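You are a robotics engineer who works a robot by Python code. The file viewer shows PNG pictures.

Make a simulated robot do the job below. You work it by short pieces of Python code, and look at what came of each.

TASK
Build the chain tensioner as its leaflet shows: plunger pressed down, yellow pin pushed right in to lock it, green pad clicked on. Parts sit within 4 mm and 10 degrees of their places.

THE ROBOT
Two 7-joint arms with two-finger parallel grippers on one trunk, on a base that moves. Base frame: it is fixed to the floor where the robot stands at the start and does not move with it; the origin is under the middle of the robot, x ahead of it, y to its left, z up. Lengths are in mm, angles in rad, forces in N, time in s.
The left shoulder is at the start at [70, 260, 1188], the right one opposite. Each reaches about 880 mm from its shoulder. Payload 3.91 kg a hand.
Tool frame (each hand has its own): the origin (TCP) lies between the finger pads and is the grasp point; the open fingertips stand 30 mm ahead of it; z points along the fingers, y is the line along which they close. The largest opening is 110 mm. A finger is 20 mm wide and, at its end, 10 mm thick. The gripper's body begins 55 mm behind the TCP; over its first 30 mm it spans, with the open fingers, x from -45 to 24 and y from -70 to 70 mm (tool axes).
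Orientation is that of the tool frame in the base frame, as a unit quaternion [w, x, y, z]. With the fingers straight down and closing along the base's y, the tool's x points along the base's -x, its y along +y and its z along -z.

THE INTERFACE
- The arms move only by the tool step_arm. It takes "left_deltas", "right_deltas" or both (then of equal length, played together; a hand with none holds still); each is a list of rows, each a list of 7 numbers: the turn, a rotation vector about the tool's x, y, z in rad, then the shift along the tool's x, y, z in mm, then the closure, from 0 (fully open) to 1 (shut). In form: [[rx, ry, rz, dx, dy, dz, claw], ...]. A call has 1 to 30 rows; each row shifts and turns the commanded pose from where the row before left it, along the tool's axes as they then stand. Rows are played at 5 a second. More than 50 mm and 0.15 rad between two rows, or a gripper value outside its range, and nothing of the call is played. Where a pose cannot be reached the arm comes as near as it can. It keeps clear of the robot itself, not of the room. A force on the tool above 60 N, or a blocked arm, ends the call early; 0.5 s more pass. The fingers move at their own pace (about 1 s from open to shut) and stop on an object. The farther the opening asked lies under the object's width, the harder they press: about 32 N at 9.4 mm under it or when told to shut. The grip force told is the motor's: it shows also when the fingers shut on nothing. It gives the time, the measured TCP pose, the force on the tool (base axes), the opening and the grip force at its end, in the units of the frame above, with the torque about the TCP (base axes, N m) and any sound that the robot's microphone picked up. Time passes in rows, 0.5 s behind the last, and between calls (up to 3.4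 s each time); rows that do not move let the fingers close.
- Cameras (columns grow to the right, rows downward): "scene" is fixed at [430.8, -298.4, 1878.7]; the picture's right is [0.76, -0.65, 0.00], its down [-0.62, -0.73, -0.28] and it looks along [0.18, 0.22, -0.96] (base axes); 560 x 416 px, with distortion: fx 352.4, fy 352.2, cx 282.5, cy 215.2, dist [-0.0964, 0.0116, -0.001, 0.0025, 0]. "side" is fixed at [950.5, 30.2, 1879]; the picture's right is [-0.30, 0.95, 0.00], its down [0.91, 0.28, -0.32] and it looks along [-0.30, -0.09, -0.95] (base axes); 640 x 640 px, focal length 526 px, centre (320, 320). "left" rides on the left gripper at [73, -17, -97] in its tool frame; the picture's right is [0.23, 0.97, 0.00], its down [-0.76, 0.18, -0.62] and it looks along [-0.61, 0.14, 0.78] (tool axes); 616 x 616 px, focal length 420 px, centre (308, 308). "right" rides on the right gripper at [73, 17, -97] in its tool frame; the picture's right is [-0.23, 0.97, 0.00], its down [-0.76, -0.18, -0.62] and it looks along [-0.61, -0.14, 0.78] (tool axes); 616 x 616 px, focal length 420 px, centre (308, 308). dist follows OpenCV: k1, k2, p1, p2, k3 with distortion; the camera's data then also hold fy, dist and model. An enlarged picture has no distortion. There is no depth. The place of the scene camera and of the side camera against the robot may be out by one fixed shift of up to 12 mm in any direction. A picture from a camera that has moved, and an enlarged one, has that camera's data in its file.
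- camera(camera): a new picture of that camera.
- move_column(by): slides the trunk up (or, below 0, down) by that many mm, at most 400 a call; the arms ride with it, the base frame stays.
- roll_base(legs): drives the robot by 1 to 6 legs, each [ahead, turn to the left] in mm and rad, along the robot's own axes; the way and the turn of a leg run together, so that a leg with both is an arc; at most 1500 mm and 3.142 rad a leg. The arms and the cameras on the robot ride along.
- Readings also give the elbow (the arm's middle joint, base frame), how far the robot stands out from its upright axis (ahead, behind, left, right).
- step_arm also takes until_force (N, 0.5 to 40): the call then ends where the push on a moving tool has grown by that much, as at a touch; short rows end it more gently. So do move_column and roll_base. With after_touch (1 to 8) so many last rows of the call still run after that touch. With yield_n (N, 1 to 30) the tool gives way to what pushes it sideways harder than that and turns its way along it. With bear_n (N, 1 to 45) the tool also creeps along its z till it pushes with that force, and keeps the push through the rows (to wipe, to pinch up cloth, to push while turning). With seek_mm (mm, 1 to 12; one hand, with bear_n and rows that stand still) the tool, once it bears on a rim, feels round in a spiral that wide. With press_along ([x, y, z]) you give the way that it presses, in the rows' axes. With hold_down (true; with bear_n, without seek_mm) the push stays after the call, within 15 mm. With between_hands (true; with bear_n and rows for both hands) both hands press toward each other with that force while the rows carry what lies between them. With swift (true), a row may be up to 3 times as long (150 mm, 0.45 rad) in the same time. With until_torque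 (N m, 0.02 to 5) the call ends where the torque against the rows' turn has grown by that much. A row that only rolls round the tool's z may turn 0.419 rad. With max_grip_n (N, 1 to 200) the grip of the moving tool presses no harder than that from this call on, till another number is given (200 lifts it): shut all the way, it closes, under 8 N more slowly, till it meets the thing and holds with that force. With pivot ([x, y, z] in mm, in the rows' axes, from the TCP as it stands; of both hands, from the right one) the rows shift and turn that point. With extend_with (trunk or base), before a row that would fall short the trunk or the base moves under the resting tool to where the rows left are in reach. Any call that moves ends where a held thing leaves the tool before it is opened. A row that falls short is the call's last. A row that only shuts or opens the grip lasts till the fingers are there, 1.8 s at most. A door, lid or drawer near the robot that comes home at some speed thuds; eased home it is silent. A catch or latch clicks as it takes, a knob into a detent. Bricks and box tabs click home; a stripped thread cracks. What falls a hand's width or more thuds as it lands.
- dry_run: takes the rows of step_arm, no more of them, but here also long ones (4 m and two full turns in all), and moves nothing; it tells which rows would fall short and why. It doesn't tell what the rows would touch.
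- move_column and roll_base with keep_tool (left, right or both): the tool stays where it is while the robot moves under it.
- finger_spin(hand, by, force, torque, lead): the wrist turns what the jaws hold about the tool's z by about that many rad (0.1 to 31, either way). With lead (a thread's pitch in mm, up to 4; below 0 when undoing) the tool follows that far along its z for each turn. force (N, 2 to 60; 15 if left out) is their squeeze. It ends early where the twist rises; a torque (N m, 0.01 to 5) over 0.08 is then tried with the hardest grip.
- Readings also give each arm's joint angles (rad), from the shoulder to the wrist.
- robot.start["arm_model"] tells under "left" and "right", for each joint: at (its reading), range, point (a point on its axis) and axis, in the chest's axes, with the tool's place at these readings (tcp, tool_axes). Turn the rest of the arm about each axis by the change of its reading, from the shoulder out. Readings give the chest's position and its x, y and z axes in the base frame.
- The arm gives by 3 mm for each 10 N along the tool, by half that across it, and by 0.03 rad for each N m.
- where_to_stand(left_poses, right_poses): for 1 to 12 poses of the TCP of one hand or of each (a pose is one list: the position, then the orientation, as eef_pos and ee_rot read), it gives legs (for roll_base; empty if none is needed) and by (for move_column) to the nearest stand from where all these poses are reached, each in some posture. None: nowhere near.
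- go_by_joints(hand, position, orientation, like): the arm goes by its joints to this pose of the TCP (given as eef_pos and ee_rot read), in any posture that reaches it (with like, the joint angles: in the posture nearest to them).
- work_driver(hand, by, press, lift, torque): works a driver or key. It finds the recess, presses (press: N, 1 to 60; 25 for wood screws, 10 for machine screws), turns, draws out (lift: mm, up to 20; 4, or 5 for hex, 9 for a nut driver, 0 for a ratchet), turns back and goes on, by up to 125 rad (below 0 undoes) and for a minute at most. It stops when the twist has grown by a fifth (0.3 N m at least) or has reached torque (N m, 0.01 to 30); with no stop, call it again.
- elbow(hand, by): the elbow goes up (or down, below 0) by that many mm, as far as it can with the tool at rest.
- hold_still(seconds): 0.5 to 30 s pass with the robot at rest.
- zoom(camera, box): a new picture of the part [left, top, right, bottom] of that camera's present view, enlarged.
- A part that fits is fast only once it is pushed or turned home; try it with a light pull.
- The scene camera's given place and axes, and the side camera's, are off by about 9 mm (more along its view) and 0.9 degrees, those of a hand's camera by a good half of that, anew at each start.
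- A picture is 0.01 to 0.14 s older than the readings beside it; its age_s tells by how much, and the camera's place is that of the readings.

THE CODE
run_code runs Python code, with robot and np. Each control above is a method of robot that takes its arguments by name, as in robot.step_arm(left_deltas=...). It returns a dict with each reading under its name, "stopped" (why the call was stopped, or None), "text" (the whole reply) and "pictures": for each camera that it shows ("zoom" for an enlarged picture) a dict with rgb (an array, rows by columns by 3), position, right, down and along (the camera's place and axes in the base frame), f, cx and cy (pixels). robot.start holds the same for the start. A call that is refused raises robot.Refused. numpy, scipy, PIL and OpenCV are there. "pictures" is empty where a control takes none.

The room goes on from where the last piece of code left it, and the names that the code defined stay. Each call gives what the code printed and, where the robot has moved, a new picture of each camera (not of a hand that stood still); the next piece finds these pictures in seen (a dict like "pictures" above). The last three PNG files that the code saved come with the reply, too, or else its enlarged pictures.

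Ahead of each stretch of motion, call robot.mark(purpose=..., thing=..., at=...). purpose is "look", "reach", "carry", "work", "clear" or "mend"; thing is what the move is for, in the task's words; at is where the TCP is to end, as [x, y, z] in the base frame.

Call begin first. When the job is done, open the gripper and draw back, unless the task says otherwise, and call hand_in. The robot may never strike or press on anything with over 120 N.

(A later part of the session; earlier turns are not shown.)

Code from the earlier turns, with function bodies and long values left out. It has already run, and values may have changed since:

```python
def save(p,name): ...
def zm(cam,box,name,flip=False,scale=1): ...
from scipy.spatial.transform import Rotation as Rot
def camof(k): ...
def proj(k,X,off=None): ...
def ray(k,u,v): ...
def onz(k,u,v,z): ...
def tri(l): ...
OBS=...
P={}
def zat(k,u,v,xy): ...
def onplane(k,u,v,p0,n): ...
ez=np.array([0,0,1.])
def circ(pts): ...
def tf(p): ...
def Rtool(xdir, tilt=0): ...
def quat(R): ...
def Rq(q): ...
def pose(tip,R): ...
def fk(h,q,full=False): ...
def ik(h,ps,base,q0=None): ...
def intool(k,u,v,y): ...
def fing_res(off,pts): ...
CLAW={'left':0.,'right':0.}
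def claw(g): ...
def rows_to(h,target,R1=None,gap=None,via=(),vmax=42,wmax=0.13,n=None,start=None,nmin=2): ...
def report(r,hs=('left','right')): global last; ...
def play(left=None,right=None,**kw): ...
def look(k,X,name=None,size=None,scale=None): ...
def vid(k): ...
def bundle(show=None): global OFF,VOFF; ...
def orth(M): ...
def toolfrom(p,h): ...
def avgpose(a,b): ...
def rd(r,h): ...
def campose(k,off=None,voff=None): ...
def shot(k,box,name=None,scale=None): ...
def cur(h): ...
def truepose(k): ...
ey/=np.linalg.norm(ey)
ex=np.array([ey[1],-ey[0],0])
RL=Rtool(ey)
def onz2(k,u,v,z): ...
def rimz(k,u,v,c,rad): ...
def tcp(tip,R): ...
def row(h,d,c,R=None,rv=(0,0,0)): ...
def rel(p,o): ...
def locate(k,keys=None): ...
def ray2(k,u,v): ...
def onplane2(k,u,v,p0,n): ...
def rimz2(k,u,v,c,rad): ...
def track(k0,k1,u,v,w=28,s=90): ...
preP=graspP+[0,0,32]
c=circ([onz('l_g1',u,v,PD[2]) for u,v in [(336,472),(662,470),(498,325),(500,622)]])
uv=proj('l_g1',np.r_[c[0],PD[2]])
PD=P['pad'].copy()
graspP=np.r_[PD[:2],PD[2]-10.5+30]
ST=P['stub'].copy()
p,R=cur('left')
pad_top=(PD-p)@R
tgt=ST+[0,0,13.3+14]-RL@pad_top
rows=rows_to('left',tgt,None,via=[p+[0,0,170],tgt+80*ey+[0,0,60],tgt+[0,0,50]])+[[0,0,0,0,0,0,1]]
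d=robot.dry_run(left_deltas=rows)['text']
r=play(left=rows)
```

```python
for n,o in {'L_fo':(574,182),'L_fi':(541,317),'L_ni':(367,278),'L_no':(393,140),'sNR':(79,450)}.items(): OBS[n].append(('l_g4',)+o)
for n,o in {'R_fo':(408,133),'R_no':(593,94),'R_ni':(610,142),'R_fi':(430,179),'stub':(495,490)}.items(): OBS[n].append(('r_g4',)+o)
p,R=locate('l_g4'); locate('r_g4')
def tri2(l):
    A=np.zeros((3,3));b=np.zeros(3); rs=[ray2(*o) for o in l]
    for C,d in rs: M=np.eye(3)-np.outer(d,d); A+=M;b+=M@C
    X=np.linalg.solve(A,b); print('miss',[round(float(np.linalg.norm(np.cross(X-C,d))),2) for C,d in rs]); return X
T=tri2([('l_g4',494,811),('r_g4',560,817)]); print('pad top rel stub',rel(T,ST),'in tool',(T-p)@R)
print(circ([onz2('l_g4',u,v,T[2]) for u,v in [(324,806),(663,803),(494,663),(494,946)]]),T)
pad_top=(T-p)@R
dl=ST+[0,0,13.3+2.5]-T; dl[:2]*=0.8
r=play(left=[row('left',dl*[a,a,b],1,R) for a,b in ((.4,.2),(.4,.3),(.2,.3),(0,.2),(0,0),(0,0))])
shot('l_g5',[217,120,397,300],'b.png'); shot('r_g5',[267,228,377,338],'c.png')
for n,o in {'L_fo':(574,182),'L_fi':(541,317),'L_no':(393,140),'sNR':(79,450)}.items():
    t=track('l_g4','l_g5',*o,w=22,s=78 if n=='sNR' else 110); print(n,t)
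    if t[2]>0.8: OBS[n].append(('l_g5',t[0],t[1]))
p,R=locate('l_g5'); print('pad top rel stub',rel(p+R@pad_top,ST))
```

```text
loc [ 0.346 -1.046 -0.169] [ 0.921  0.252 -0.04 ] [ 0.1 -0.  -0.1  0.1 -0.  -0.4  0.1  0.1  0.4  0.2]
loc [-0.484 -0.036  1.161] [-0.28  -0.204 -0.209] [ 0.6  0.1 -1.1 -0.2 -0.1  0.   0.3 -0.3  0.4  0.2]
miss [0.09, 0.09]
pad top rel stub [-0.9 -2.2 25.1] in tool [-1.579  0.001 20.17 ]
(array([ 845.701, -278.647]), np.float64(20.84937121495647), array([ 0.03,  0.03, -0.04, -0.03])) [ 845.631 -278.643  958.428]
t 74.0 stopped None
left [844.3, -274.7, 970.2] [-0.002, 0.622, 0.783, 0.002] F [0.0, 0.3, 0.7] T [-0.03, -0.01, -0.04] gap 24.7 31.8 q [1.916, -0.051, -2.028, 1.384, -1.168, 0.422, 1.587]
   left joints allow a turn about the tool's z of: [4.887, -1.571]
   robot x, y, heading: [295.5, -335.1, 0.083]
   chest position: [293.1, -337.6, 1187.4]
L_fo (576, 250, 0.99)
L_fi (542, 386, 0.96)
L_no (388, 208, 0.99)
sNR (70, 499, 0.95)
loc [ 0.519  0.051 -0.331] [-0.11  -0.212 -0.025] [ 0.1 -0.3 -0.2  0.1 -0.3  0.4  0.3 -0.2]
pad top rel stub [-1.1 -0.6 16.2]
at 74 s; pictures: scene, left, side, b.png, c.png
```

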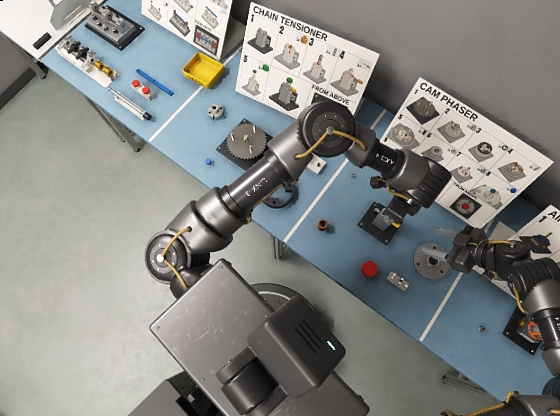

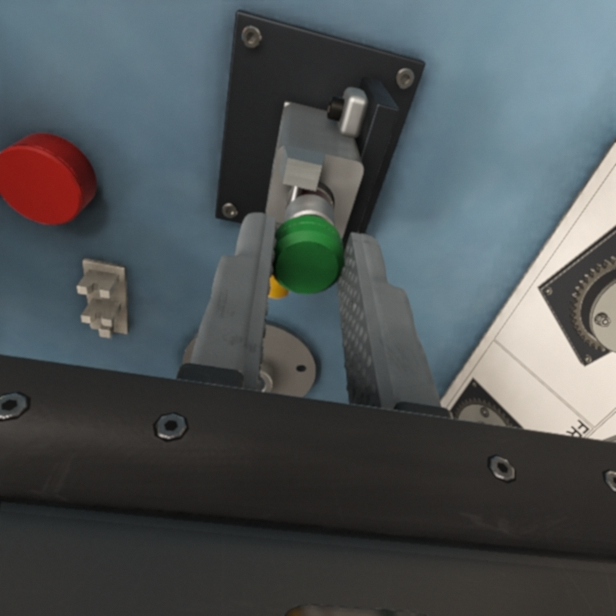

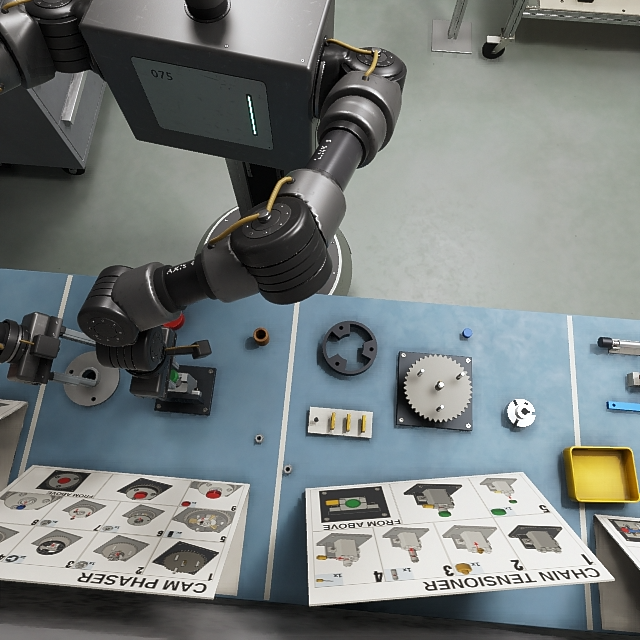

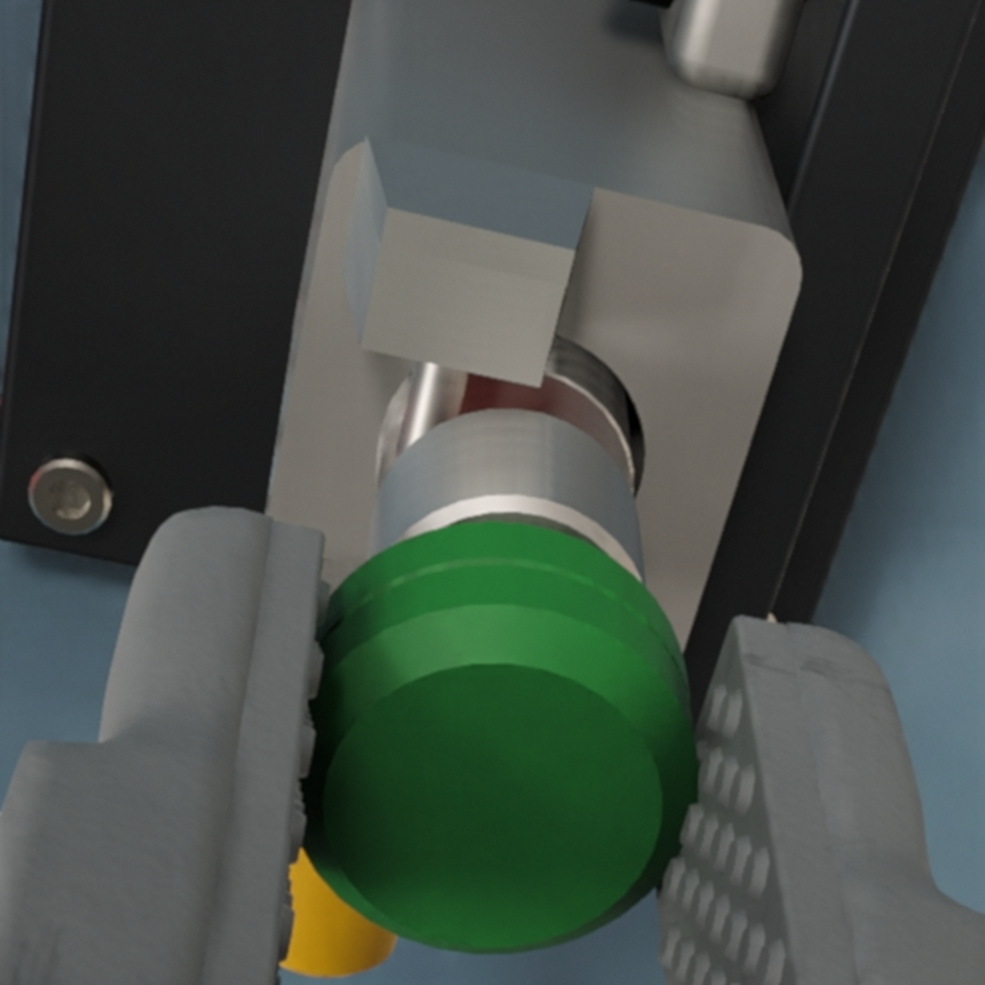

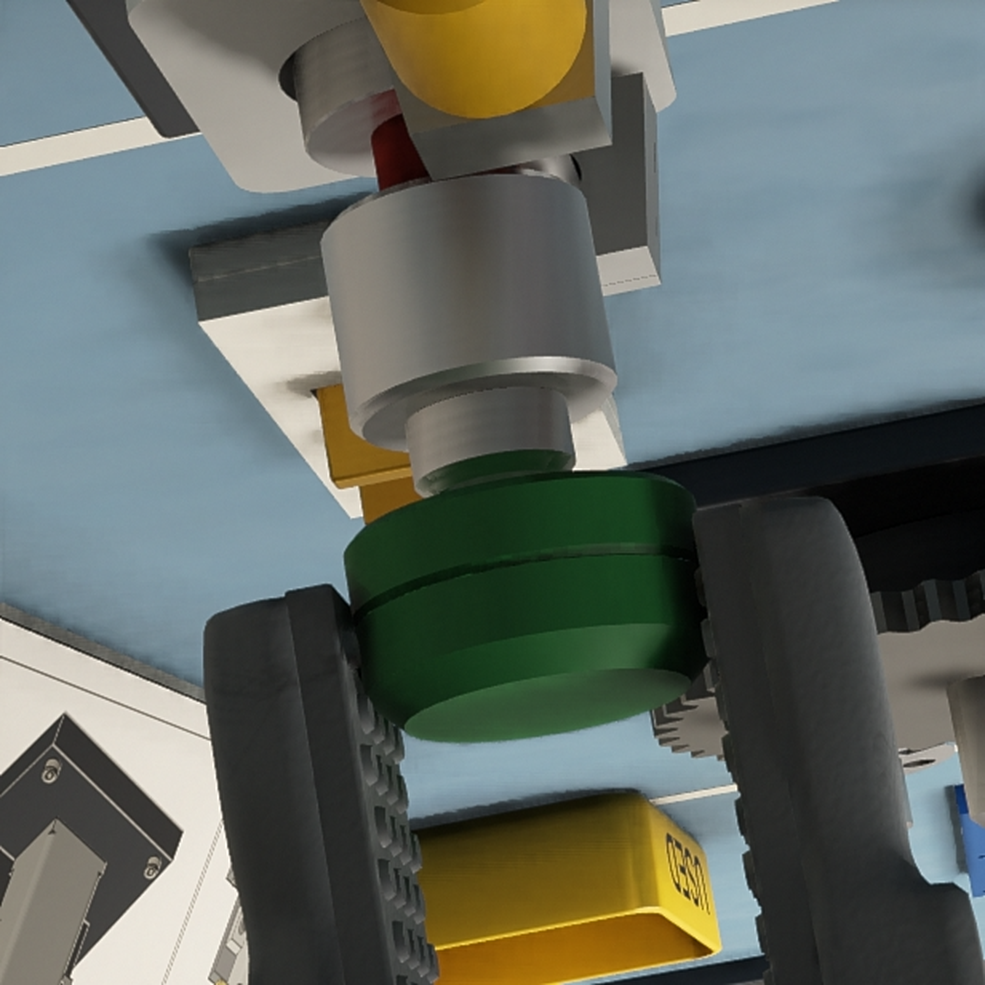

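```python
robot.mark(purpose='work',thing='green pad (click on)',at=[float(x) for x in p+1.2*ex+0.6*ey-[0,0,12]])
rows=[row('left',0.8*ex+0.4*ey-0.5*ez,1,R),row('left',0.4*ex+0.2*ey-0.7*ez,1,R)]+[row('left',-1.1*ez,1,R)]*17+[[0,0,0,0,0,0,1]]*2
r=play(left=rows,until_force=20); p,R=cur('left'); print('pad top rel stub',rel(p+R@pad_top,ST))
shot('l_g6',[217,120,397,300],'b.png'); shot('r_g6',[267,205,377,315],'c.png');
```

```text
t 78.4 stopped None
left [846.2, -273.6, 959.2] [0.001, 0.621, 0.784, 0.003] F [-0.1, 1.2, 17.8] T [0.03, 0.04, -0.01] gap 24.7 32.8 q [1.892, -0.051, -2.035, 1.374, -1.161, 0.4, 1.581]
   left joints allow a turn about the tool's z of: [4.887, -1.571]
   robot x, y, heading: [295.5, -335.1, 0.083]
   chest position: [292.8, -337.3, 1186.5]
   heard: snap
pad top rel stub [0.6 0.2 5.7]
at 78 s; pictures: scene, left, side, b.png, c.png
```

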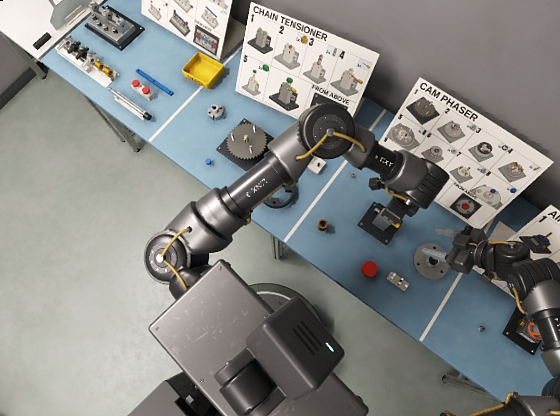

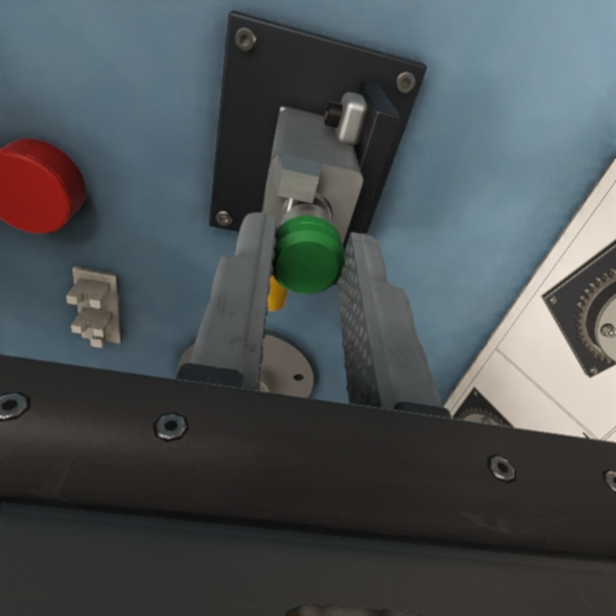

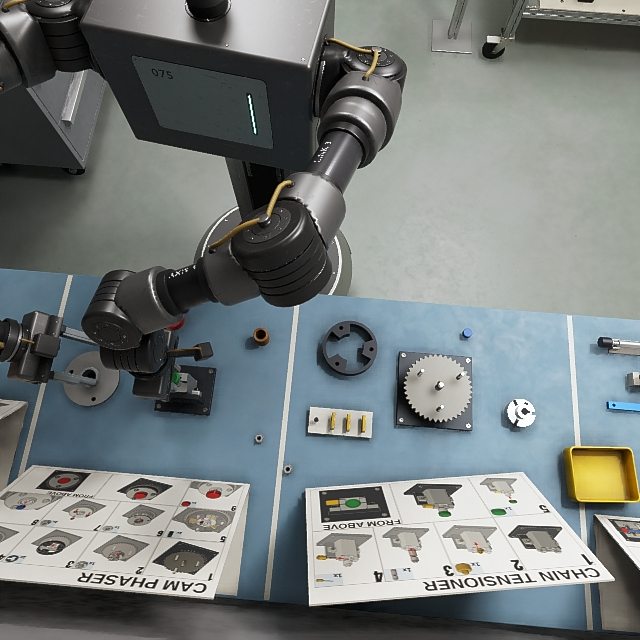

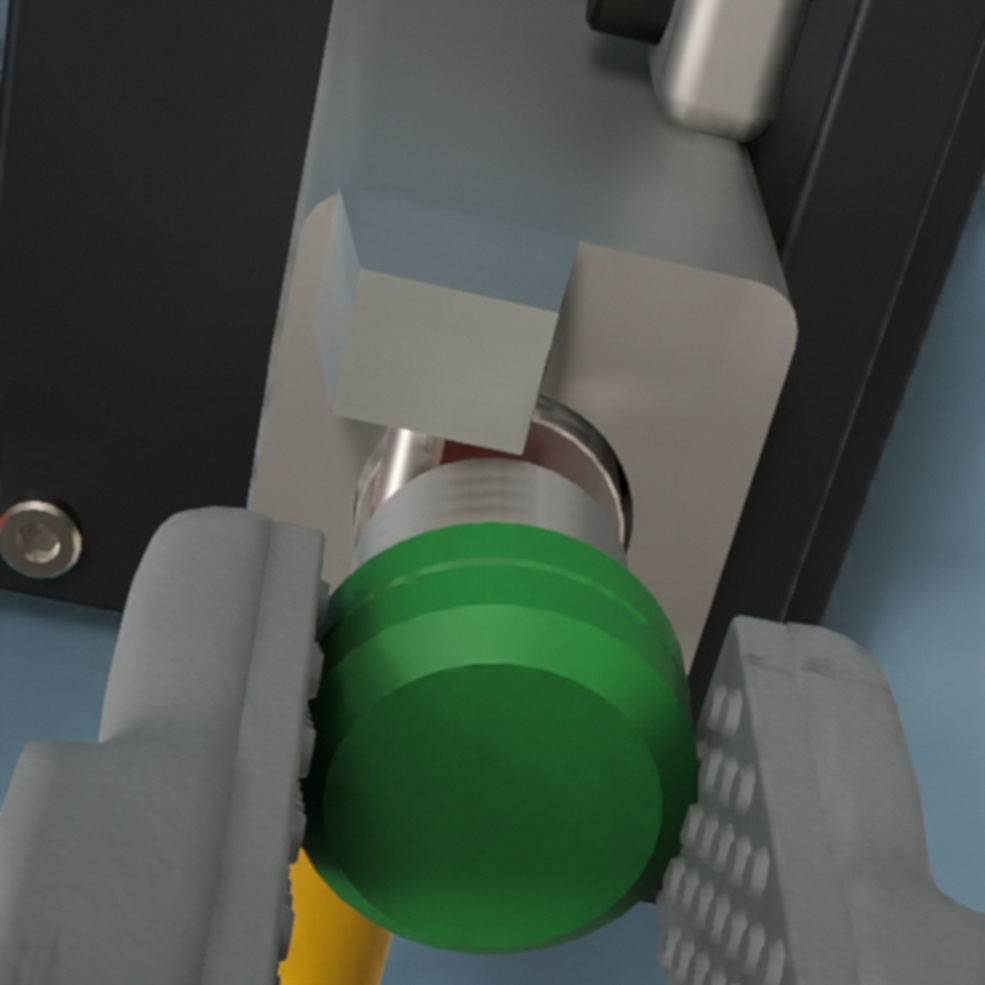

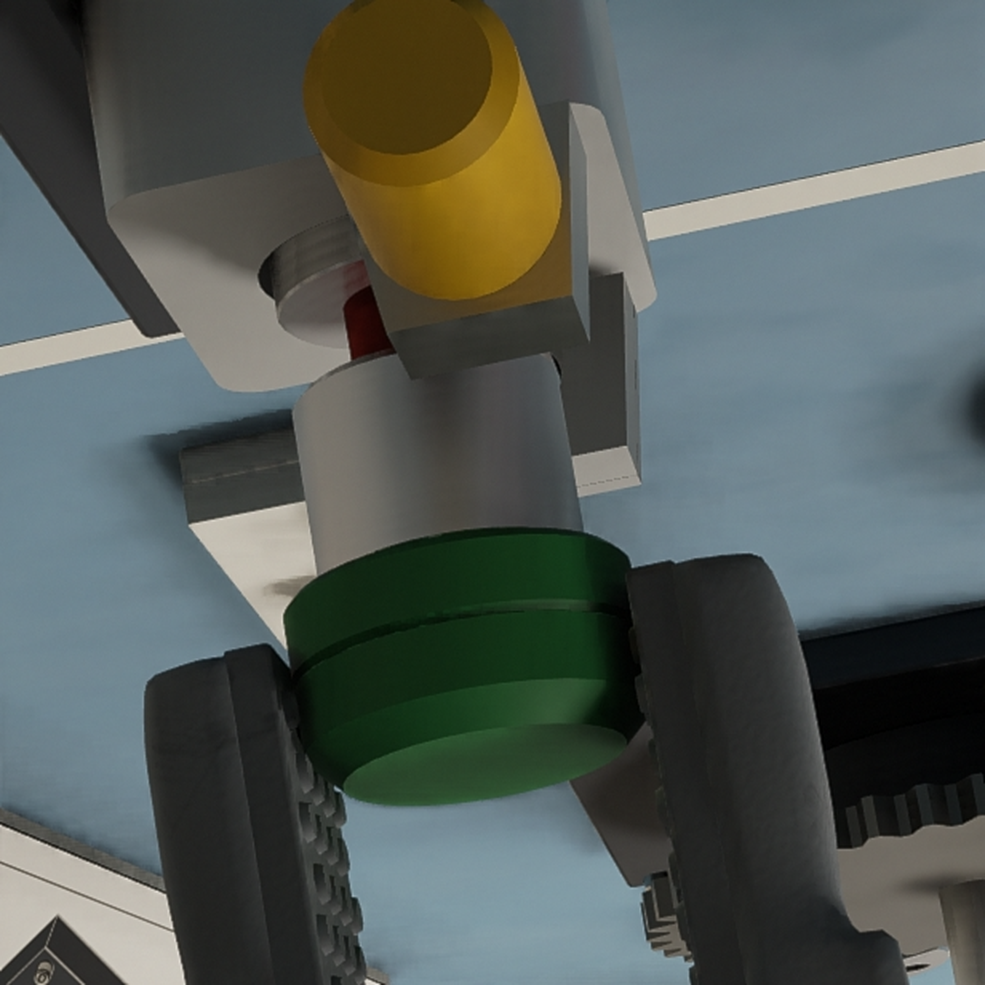

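```python
robot.mark(purpose='work',thing='green pad (light pull to check)',at=[float(x) for x in p+[0,0,2.5]])
r=play(left=[row('left',1.6*ez,1,R)]*6+[row('left',0.7*ez,1,R)]*5+[[0,0,0,0,0,0,1]]*3,until_force=21); p,R=cur('left'); print('pad top rel stub',rel(p+R@pad_top,ST))
shot('r_g7',[267,205,377,315],'c.png');
```

```text
t 81.4 stopped None
left [845.0, -273.3, 961.4] [0.001, 0.621, 0.783, 0.003] F [0.8, -1.8, -1.8] T [-0.07, -0.12, -0.02] gap 24.7 32.0 q [1.899, -0.045, -2.026, 1.384, -1.166, 0.401, 1.583]
   left joints allow a turn about the tool's z of: [4.887, -1.571]
   robot x, y, heading: [295.5, -335.1, 0.083]
   chest position: [293.9, -336.8, 1187.2]
pad top rel stub [-0.3  1.2  7.9]
at 81 s; pictures: scene, side, c.png
```

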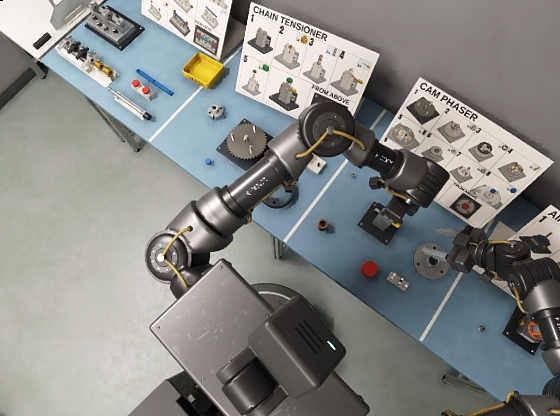

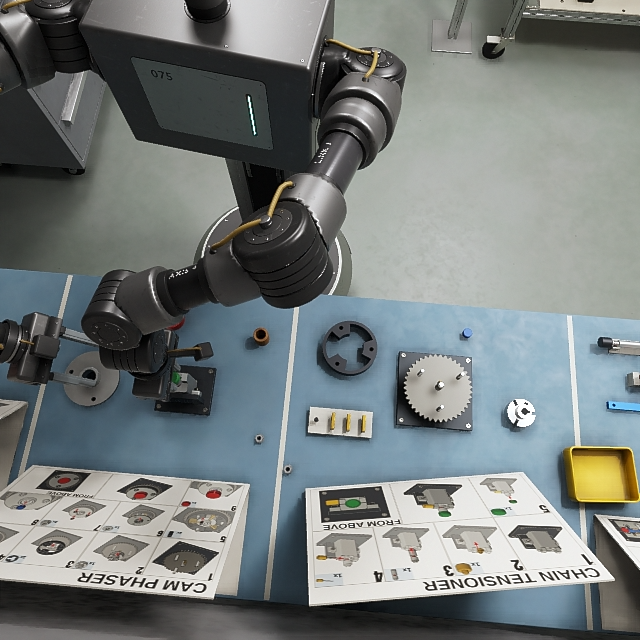

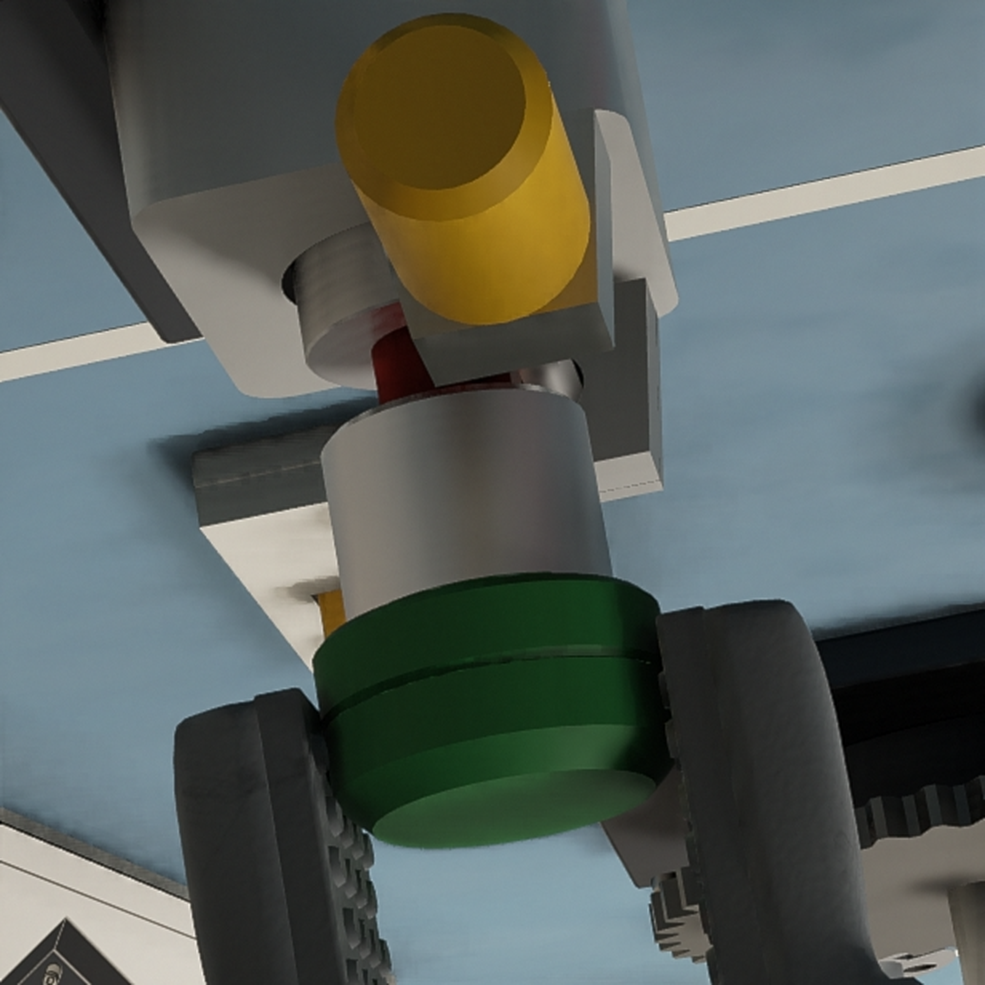

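```python
back=p+[0,0,90]+110*ey-50*ex
robot.mark(purpose='clear',thing='green pad and finished tensioner',at=[float(x) for x in back])
op=[row('left',-0.6*ez,claw(27),R),[0,0,0,0,0,0,claw(48)]]; CLAW['left']=claw(48)
rows=op+rows_to('left',back,None,gap=80,via=[p+[0,0,80]],vmax=30)
d=robot.dry_run(left_deltas=rows)['text']; assert 'every row' in d
r=play(left=rows)
shot('si_e',[120,325,226,431],'a.png'); shot('sc_e',[350,182,418,250],'b.png'); shot('r_e',[267,205,377,315],'c.png')
print('knob moved?',track('si_d2','si_e',320,485,w=45,s=70))
```

```text
t 84.4 stopped None
left [774.0, -178.4, 1051.3] [-0.002, 0.621, 0.784, 0.0] F [0.5, 0.0, -0.5] T [0.05, -0.01, -0.01] gap 80.9 0.0 q [2.112, 0.279, -1.929, 1.855, -1.236, 0.447, 1.703]
   left joints allow a turn about the tool's z of: [4.887, -1.222]
   robot x, y, heading: [295.5, -335.1, 0.083]
   chest position: [294.1, -337.3, 1186.7]
knob moved? (320, 484, 0.98)
at 84 s; pictures: scene, left, side, a.png, b.png, c.png
```

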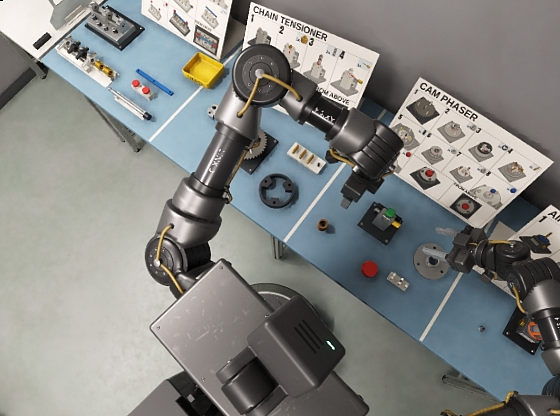

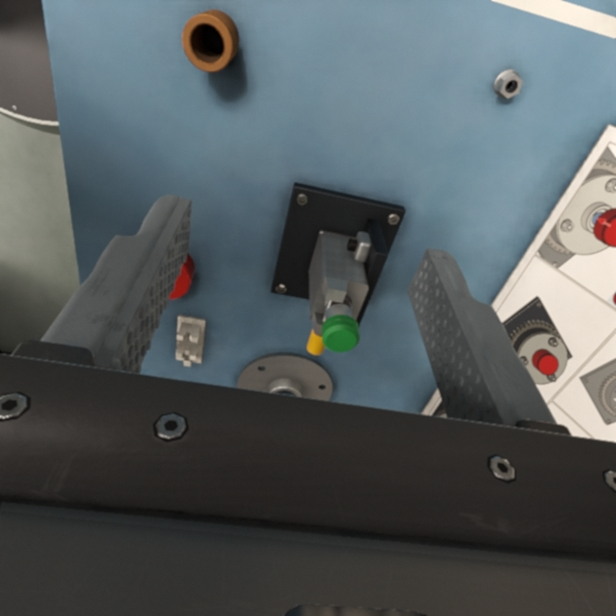

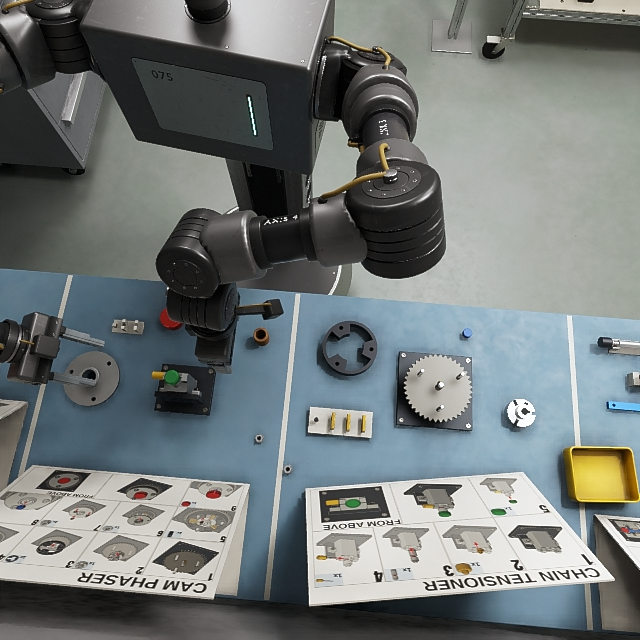

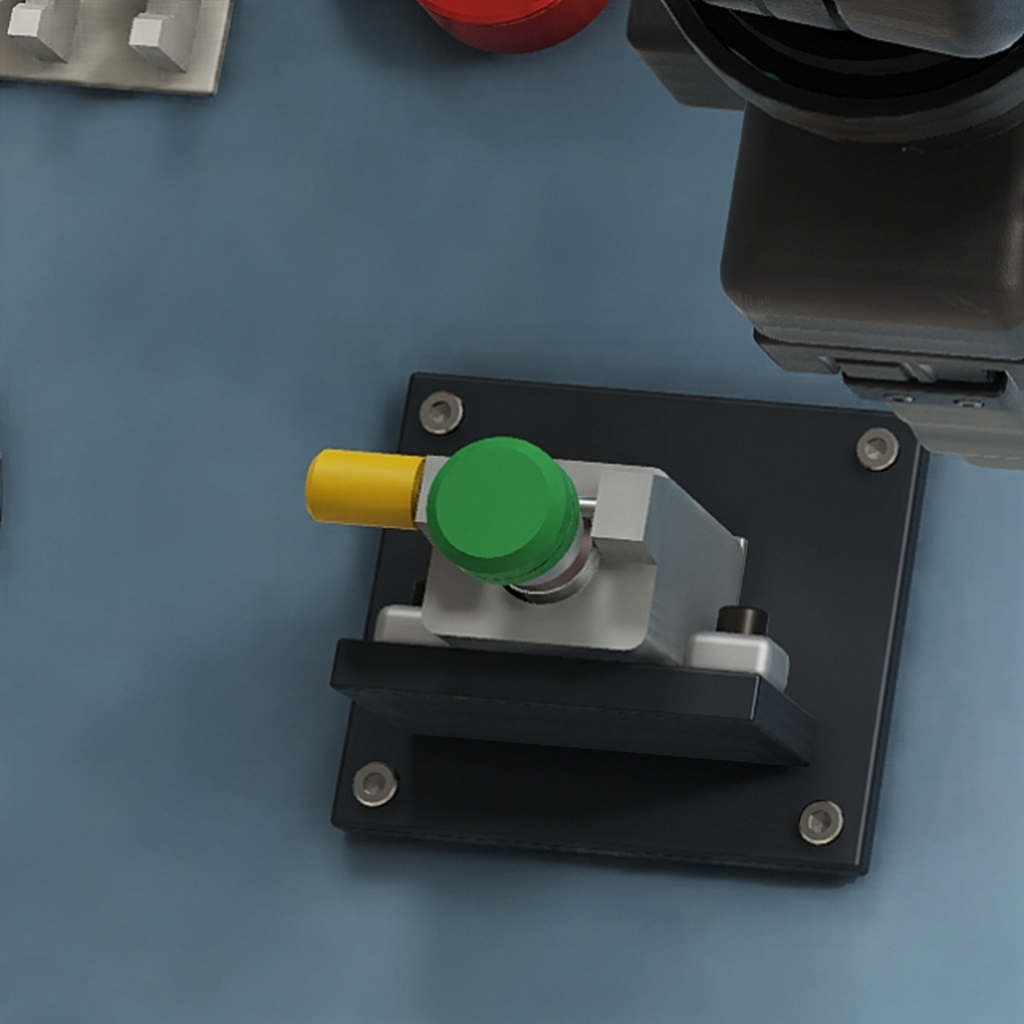

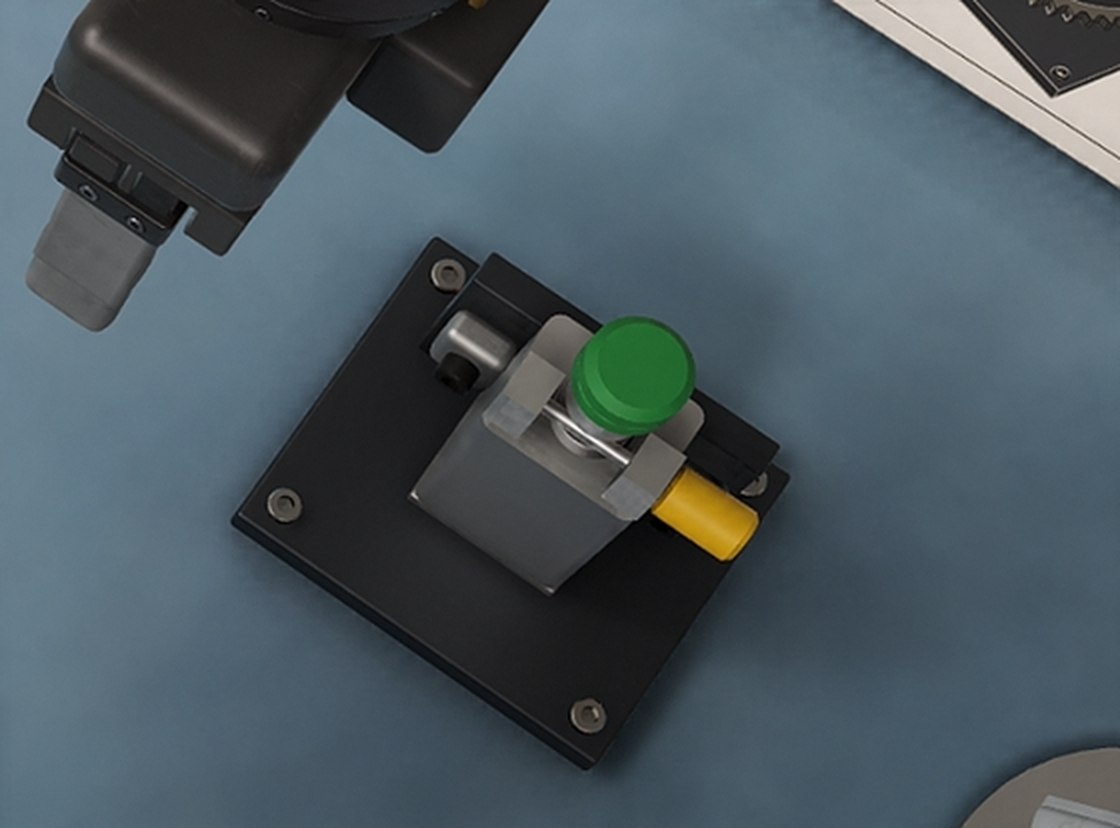

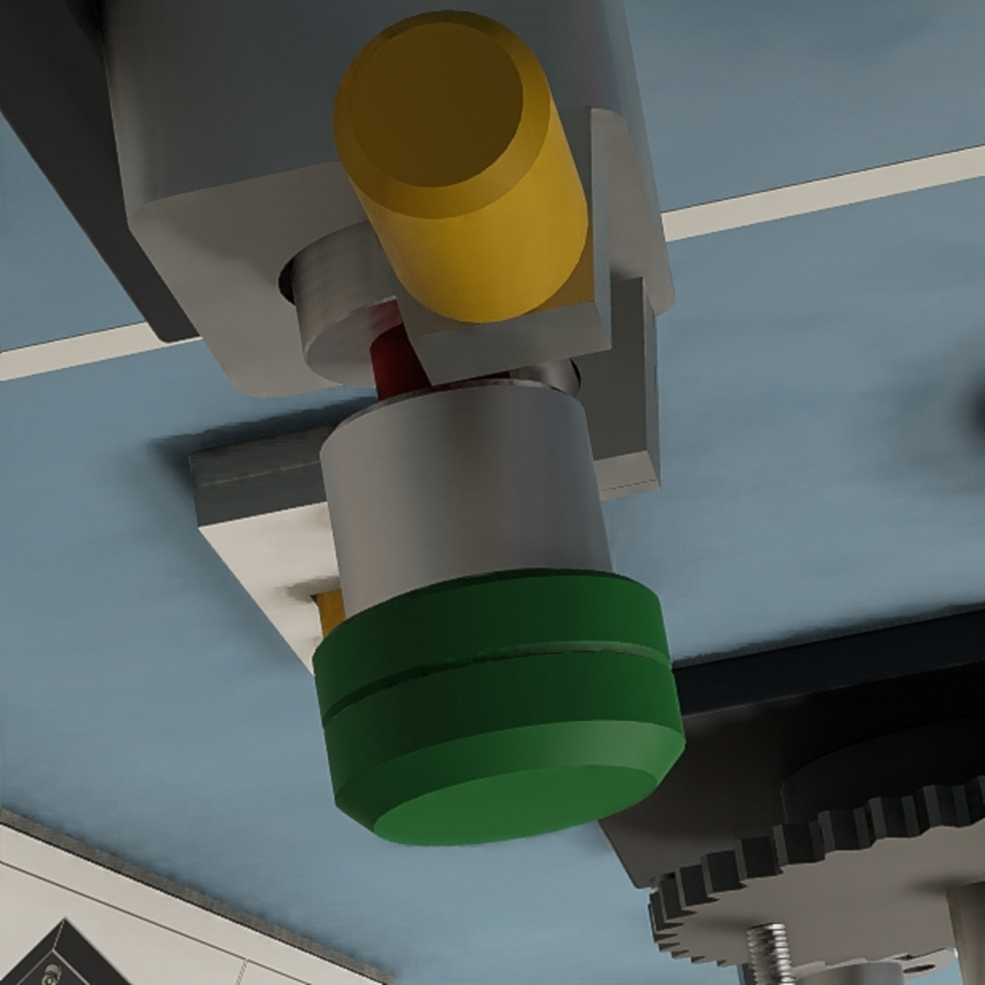

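Request:
hand_in()

```text
Handed in.
```

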